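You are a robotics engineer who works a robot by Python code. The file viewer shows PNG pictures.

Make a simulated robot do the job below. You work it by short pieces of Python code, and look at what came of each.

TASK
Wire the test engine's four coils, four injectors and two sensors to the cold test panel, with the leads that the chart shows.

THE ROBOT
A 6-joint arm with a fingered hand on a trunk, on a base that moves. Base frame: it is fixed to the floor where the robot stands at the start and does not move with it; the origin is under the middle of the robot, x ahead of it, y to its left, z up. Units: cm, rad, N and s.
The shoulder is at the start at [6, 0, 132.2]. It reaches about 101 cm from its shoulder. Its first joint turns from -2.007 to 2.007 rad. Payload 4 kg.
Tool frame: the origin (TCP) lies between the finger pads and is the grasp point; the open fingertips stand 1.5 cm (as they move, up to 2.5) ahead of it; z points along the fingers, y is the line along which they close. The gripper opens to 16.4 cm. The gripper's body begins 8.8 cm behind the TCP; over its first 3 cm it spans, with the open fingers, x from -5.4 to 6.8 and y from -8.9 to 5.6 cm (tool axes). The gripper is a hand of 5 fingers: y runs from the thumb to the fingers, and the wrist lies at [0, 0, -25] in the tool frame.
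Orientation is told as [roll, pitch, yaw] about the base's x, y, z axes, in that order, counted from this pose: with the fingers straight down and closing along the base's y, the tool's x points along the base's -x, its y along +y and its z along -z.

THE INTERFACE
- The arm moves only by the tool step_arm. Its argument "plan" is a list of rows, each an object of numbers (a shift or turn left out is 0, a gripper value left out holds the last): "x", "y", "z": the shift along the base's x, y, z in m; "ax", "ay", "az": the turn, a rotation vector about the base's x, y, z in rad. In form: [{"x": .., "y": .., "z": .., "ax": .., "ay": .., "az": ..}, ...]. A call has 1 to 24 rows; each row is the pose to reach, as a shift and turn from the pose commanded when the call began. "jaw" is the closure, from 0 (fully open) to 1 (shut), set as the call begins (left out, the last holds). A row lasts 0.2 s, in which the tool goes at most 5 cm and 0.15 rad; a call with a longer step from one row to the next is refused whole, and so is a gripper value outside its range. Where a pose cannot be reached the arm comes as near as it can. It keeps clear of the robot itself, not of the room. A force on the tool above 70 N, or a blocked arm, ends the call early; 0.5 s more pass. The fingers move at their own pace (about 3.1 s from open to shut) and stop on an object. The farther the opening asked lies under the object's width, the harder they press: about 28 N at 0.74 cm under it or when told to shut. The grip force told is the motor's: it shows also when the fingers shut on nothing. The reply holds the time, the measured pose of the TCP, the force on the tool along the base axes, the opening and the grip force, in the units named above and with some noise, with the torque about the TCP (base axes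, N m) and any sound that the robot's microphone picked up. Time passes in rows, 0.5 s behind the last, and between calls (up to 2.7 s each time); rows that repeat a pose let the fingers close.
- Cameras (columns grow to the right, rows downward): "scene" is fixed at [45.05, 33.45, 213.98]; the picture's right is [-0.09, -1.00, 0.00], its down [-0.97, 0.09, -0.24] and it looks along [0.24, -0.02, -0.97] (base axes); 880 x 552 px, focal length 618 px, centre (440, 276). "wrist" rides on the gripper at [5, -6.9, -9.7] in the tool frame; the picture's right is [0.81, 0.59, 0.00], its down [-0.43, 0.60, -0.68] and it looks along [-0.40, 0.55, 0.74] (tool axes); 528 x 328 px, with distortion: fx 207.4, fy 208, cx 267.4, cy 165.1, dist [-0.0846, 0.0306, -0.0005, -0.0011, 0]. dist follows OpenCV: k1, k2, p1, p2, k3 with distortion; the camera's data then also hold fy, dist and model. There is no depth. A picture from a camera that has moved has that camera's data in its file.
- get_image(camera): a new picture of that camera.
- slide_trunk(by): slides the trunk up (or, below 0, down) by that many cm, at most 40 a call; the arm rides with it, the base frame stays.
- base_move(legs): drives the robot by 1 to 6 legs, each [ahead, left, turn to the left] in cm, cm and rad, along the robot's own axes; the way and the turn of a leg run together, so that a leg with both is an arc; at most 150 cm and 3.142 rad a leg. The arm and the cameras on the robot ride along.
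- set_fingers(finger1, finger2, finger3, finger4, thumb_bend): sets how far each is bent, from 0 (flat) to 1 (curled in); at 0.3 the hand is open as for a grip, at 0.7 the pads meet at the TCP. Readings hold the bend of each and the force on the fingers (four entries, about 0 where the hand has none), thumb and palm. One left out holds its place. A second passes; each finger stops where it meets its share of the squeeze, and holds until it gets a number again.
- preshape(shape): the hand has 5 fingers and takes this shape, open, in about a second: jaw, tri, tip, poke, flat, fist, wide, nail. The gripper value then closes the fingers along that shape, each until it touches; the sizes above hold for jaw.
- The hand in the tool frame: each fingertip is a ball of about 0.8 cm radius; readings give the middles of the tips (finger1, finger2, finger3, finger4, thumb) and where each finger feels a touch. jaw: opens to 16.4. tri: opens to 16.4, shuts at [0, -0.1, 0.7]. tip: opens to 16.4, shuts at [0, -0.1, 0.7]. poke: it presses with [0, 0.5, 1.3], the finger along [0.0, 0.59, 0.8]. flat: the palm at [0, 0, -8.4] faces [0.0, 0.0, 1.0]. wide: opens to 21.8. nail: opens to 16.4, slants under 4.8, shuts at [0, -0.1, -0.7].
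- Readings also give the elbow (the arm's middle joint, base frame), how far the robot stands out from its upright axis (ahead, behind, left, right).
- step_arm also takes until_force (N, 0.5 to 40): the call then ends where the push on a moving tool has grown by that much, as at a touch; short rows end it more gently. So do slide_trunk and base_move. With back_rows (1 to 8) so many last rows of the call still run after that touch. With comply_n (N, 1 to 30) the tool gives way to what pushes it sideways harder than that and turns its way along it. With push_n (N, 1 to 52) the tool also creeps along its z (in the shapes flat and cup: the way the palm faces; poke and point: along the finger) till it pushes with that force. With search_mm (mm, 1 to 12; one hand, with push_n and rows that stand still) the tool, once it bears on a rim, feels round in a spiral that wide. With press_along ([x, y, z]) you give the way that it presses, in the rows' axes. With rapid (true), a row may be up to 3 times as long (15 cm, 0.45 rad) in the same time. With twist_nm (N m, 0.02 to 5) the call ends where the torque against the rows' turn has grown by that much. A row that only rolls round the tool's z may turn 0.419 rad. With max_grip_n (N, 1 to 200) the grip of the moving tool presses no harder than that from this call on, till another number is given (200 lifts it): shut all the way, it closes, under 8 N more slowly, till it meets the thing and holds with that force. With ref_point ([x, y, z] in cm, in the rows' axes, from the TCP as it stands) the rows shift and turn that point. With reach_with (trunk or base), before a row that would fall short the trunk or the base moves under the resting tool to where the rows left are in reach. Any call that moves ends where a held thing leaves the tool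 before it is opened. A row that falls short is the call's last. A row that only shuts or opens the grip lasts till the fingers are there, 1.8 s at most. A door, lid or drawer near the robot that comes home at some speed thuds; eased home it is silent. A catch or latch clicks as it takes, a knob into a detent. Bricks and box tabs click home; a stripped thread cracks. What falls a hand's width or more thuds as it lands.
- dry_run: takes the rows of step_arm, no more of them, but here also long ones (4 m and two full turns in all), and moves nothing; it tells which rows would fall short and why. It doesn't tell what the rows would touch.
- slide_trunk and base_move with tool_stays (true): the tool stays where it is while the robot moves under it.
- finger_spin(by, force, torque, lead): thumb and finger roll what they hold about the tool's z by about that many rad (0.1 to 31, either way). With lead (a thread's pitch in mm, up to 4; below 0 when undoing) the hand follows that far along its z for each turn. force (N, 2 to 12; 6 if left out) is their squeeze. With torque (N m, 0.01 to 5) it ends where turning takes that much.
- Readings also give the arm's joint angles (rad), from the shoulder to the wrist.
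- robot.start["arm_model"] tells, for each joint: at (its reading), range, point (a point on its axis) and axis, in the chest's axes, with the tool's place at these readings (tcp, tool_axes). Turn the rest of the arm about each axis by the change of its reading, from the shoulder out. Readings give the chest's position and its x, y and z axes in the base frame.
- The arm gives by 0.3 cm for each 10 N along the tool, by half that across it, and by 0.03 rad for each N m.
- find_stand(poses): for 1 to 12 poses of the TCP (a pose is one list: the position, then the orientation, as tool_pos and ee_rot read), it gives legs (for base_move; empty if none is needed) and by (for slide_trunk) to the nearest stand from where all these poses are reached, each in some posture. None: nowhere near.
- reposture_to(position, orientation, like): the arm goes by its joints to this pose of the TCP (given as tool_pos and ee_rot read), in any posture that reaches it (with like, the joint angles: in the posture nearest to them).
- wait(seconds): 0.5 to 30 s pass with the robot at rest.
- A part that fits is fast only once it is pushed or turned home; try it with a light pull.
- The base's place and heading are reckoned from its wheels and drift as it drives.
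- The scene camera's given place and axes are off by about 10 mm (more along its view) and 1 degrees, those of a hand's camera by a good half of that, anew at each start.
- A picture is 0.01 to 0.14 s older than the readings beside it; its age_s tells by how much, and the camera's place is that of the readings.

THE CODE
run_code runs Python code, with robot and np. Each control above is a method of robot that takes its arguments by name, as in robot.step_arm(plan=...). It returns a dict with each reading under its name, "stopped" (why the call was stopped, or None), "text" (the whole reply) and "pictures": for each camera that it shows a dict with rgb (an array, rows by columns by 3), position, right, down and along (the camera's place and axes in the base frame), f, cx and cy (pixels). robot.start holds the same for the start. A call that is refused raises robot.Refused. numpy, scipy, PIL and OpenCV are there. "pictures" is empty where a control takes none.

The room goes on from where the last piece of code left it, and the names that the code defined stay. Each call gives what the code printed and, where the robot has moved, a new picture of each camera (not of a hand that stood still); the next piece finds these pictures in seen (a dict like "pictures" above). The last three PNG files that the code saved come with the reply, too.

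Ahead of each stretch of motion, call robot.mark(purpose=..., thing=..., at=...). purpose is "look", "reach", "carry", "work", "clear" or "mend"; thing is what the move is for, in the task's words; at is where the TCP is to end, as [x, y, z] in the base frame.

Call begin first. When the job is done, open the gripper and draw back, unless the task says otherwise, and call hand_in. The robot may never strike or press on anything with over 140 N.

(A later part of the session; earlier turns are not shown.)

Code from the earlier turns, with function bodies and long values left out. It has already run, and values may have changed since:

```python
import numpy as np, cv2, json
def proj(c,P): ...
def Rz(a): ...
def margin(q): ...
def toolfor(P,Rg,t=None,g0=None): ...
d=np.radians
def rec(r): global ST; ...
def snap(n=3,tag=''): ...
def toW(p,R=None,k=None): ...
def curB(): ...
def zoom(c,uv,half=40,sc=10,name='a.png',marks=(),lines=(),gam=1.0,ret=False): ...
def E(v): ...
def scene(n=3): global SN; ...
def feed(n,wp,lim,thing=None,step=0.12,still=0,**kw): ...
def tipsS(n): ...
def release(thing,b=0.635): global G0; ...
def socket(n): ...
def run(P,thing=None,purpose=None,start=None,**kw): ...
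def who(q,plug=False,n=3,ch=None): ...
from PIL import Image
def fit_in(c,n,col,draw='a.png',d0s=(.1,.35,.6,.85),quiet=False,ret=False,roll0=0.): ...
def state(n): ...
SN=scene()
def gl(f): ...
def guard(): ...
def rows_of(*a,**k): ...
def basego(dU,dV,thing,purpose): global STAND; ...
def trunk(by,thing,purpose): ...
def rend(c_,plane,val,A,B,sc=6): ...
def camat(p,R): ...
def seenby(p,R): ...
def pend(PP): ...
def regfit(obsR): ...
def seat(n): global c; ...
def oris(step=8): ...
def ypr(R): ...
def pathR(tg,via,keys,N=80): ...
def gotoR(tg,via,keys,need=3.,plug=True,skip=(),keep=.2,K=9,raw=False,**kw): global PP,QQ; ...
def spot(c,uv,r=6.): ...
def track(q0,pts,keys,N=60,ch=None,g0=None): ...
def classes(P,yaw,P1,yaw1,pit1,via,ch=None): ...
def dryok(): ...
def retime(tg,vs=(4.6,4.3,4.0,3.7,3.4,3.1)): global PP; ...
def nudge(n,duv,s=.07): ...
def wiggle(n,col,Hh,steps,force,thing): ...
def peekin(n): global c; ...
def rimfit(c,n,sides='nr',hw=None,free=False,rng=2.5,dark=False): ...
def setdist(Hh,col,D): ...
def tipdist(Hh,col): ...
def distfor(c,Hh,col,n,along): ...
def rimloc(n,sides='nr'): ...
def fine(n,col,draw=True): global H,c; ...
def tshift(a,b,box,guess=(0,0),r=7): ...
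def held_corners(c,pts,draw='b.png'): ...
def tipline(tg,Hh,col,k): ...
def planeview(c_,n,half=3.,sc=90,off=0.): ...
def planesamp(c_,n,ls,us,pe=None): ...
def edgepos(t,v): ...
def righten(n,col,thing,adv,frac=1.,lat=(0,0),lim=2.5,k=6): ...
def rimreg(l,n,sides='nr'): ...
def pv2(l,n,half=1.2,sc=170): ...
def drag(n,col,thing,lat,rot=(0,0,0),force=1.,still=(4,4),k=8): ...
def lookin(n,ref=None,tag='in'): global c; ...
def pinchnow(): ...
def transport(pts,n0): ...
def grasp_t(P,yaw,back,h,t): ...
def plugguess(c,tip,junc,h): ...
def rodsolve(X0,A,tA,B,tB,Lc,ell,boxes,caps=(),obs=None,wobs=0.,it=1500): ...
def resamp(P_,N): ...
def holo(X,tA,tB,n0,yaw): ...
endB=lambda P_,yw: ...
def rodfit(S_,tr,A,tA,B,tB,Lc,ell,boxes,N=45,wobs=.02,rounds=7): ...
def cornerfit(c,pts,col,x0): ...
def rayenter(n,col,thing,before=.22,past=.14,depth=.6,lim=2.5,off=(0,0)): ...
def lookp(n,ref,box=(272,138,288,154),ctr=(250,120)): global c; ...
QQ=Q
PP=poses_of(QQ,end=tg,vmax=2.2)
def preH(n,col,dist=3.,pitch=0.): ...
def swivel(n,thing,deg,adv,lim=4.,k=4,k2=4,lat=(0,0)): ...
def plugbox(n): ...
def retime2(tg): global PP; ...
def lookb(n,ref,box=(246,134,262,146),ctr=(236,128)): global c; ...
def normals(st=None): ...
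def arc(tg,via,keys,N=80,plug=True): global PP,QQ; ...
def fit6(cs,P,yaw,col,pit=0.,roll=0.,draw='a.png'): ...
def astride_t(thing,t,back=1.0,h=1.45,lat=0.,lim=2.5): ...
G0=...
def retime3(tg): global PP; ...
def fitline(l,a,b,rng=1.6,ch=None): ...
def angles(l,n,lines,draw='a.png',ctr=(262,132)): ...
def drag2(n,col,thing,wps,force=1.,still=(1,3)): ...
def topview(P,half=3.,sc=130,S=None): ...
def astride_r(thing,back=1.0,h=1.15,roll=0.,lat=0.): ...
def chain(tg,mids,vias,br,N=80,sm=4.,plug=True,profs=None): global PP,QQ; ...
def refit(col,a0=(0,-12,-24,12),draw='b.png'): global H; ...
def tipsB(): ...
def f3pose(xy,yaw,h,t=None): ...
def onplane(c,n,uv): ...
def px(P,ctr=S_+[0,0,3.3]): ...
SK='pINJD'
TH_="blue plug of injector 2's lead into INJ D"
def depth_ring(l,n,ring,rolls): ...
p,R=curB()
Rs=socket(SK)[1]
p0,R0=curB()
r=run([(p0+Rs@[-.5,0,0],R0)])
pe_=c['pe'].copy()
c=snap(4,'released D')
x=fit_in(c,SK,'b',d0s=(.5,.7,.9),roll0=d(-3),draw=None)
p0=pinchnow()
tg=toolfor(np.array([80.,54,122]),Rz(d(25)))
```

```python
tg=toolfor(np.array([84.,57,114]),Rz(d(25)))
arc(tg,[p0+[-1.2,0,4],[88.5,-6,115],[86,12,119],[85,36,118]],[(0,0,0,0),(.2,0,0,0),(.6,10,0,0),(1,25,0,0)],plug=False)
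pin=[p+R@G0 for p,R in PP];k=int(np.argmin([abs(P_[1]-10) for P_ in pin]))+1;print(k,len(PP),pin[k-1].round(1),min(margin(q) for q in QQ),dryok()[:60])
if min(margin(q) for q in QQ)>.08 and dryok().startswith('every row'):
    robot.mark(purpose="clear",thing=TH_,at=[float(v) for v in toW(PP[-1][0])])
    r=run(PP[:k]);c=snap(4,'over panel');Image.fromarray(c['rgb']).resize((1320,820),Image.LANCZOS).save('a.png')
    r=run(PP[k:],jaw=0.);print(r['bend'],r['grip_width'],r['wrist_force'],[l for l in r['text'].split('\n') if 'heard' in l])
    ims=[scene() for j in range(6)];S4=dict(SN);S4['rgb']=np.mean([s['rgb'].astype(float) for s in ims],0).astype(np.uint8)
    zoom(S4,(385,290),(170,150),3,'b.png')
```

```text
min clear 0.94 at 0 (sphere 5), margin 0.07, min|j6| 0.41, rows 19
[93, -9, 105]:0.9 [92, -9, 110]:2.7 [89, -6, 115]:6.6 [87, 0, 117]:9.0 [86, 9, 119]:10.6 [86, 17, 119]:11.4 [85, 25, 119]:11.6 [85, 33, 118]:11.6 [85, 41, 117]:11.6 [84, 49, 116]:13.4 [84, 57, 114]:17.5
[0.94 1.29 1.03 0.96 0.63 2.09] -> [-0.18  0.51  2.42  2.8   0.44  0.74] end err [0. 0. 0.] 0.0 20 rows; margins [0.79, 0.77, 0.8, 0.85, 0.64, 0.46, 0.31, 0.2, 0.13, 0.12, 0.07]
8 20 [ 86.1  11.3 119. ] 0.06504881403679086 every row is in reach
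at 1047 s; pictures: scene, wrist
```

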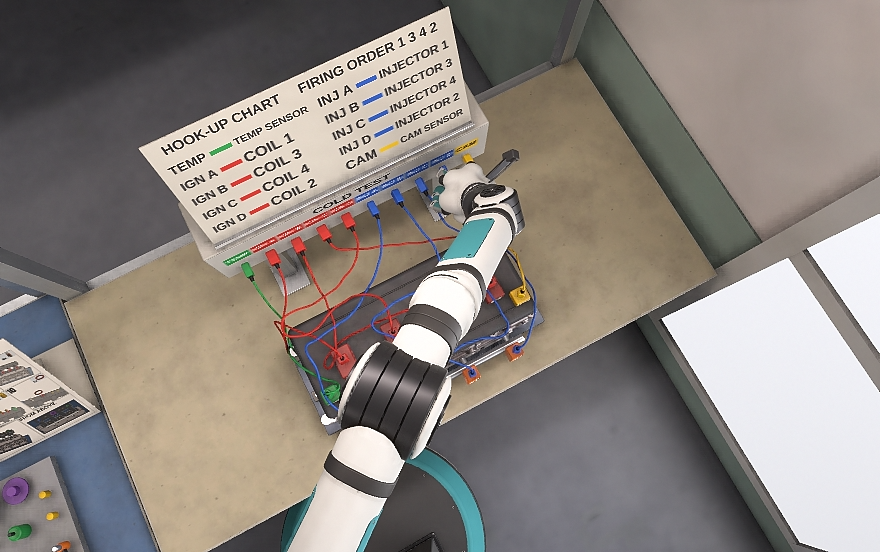

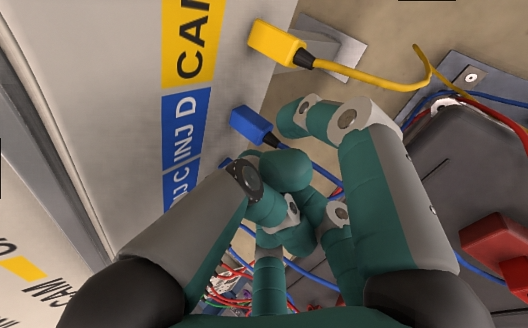

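```python
tg=toolfor(np.array([85.,55,114]),Rz(d(45)))
arc(tg,[p0+[-1.2,0,4],[88.5,-6,115],[86,12,119],[85,36,118]],[(0,0,0,0),(.2,0,0,0),(.6,17,0,0),(1,45,0,0)],plug=False)
pin=[p+R@G0 for p,R in PP];k=int(np.argmin([abs(P_[1]-10) for P_ in pin]))+1;print(k,len(PP),pin[k-1].round(1),min(margin(q) for q in QQ),dryok()[:60])
if min(margin(q) for q in QQ)>.08 and dryok().startswith('every row'):
    robot.mark(purpose="clear",thing=TH_,at=[float(v) for v in toW(PP[-1][0])])
    r=run(PP[:k]);c=snap(4,'over panel');Image.fromarray(c['rgb']).resize((1320,820),Image.LANCZOS).save('a.png')
    r=run(PP[k:],jaw=0.);print(r['bend'],r['grip_width'],r['wrist_force'],[l for l in r['text'].split('\n') if 'heard' in l])
    ims=[scene() for j in range(6)];S4=dict(SN);S4['rgb']=np.mean([s['rgb'].astype(float) for s in ims],0).astype(np.uint8)
    zoom(S4,(385,290),(170,150),3,'b.png')
```

```text
min clear 0.94 at 0 (sphere 5), margin 0.20, min|j6| 0.48, rows 19
[93, -9, 105]:0.9 [92, -9, 110]:2.6 [89, -6, 115]:6.5 [87, 0, 117]:8.9 [86, 8, 119]:10.5 [86, 16, 119]:11.3 [85, 24, 119]:11.5 [85, 32, 118]:11.2 [85, 40, 118]:11.1 [85, 48, 116]:12.0 [85, 55, 114]:14.2
[0.94 1.29 1.03 0.96 0.63 2.09] -> [0.01 0.55 2.32 2.01 0.49 1.04] end err [0. 0. 0.] 0.0 19 rows; margins [0.79, 0.77, 0.8, 0.83, 0.68, 0.51, 0.37, 0.26, 0.21, 0.2, 0.25]
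7 19 [ 86.3   8.  118.8] 0.2009191358259721 every row is in reach
[0.0, 0.3, 0.3, 0.0, 0.3] 16.38 [-0.3, 0.4, 0.0] []
at 1052 s; pictures: scene, wrist, a.png, b.png
```

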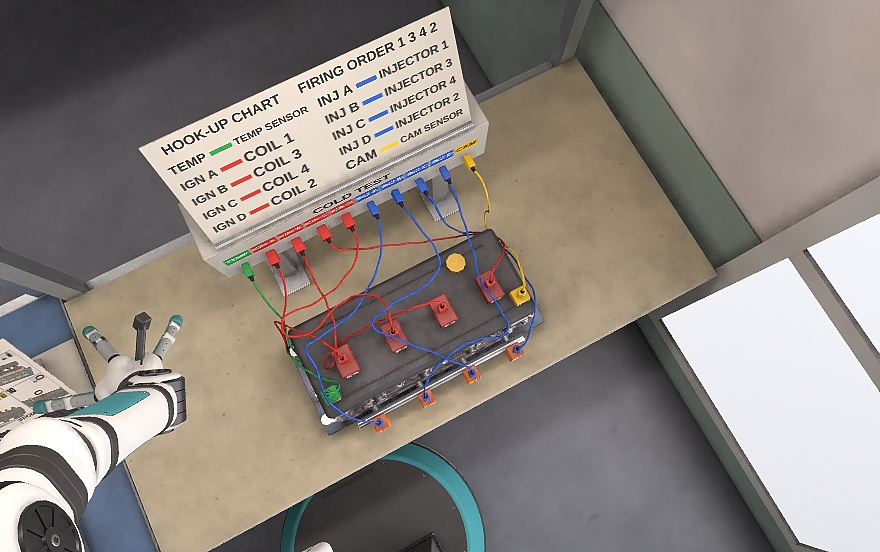

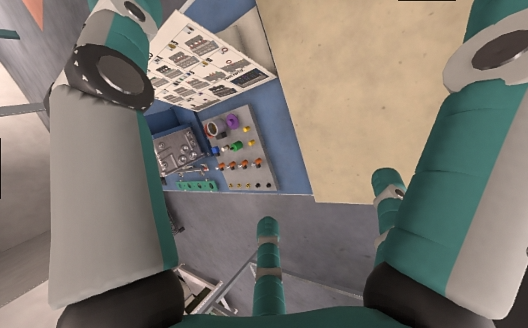

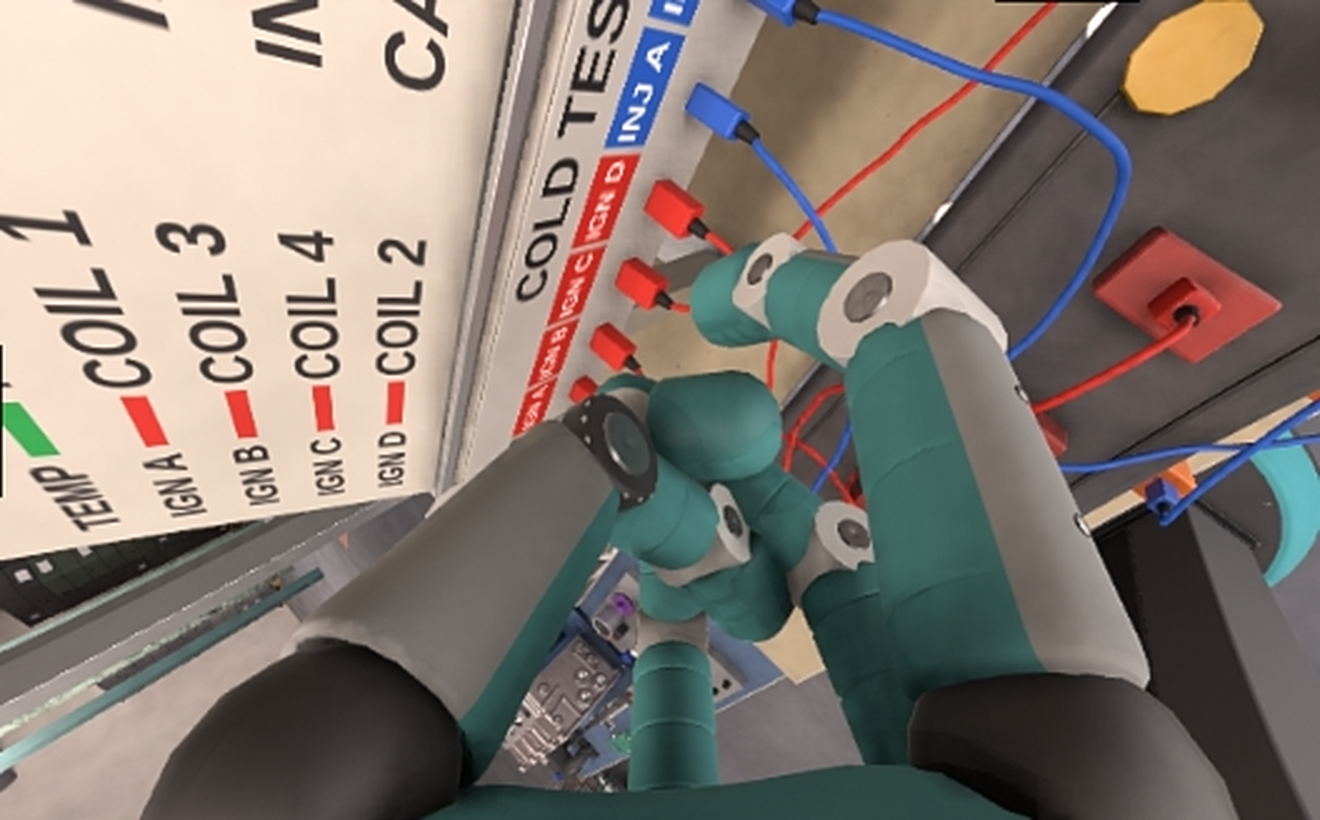

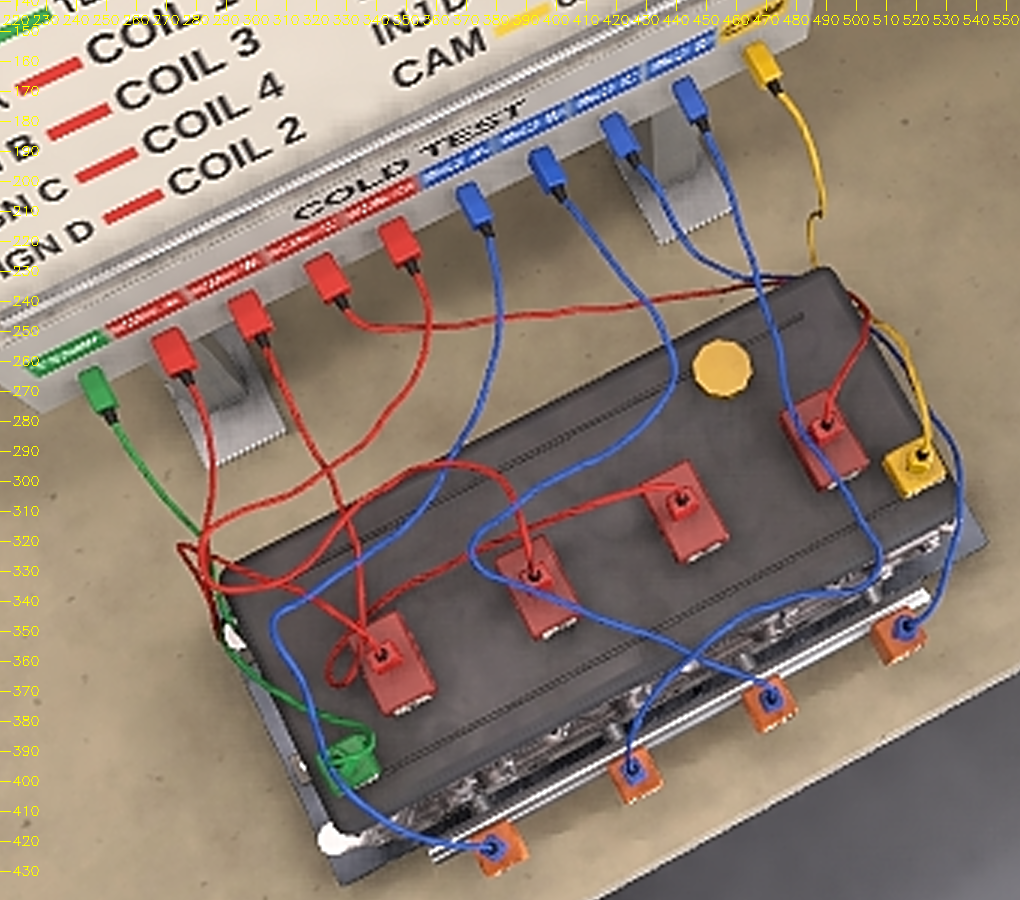

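```python
ctr=np.array([96.,8.7,105.6]);sc=24;tu=(np.arange(10*sc)/sc-5);tv=(np.arange(54*sc)/sc-27);A_,B_=np.meshgrid(tv,tu);X=ctr+np.stack([-B_,-A_,0*A_],-1)
uv=proj(S4,X.reshape(-1,3)).reshape(len(tu),len(tv),2).astype(np.float32);im=cv2.remap(S4['rgb'],uv[...,0],uv[...,1],cv2.INTER_LANCZOS4)
for U_ in (97.5,97.5-2.8): cv2.line(im,(0,int((ctr[0]-U_+5)*sc)),(im.shape[1],int((ctr[0]-U_+5)*sc)),(255,255,0),1)
Image.fromarray(im).save('a.png')
s0=robot.start['pictures']['scene']['rgb'];Image.fromarray(np.vstack([s0,S4['rgb']])).save('b.png')
```

```text
at 1052 s; pictures: a.png, b.png
```

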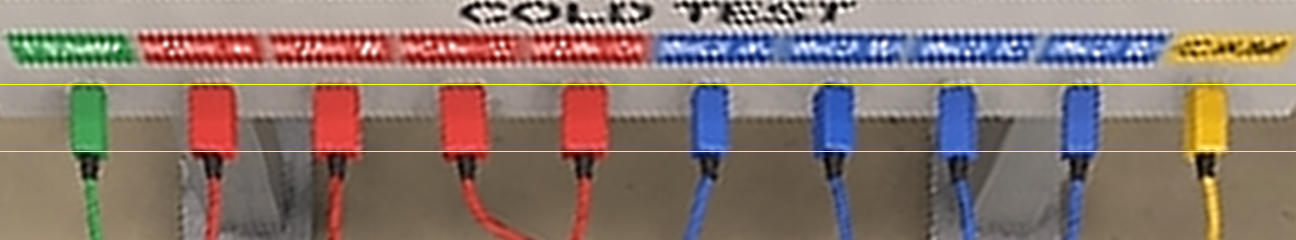

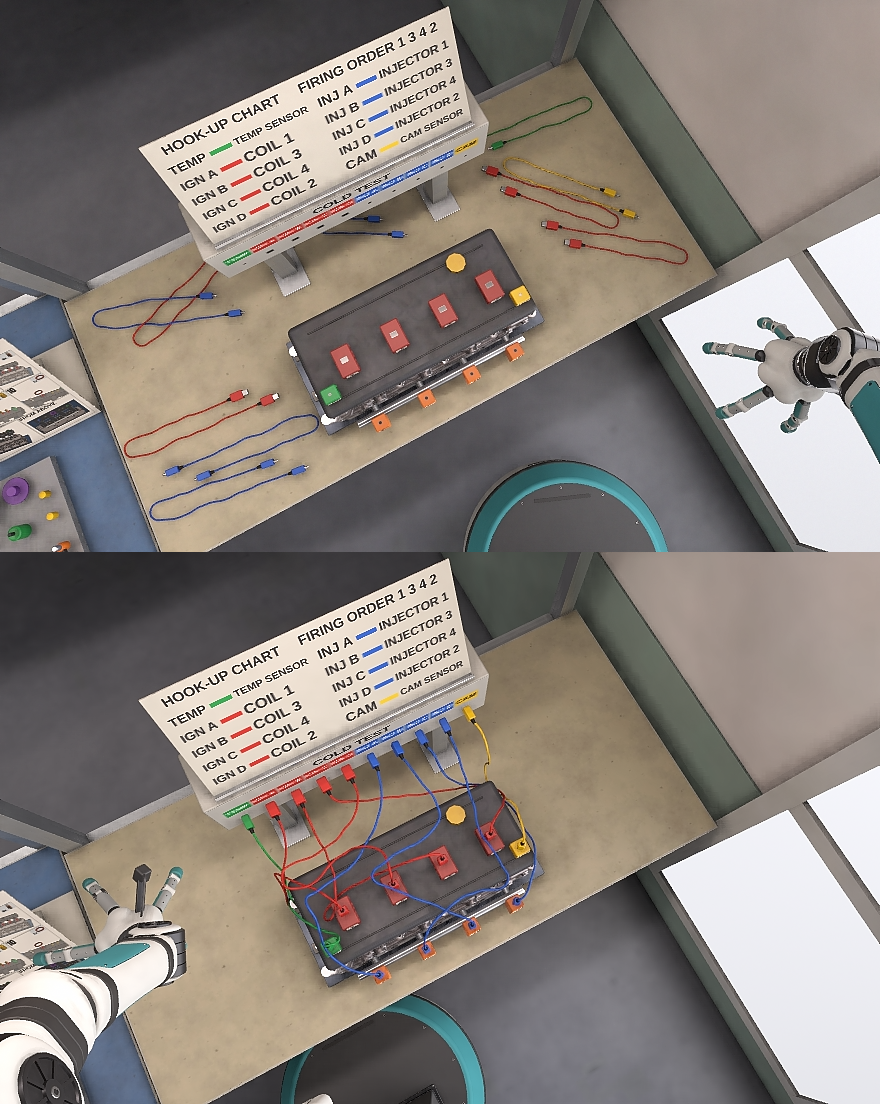

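Request:
hand_in()

```text
Handed in.
```

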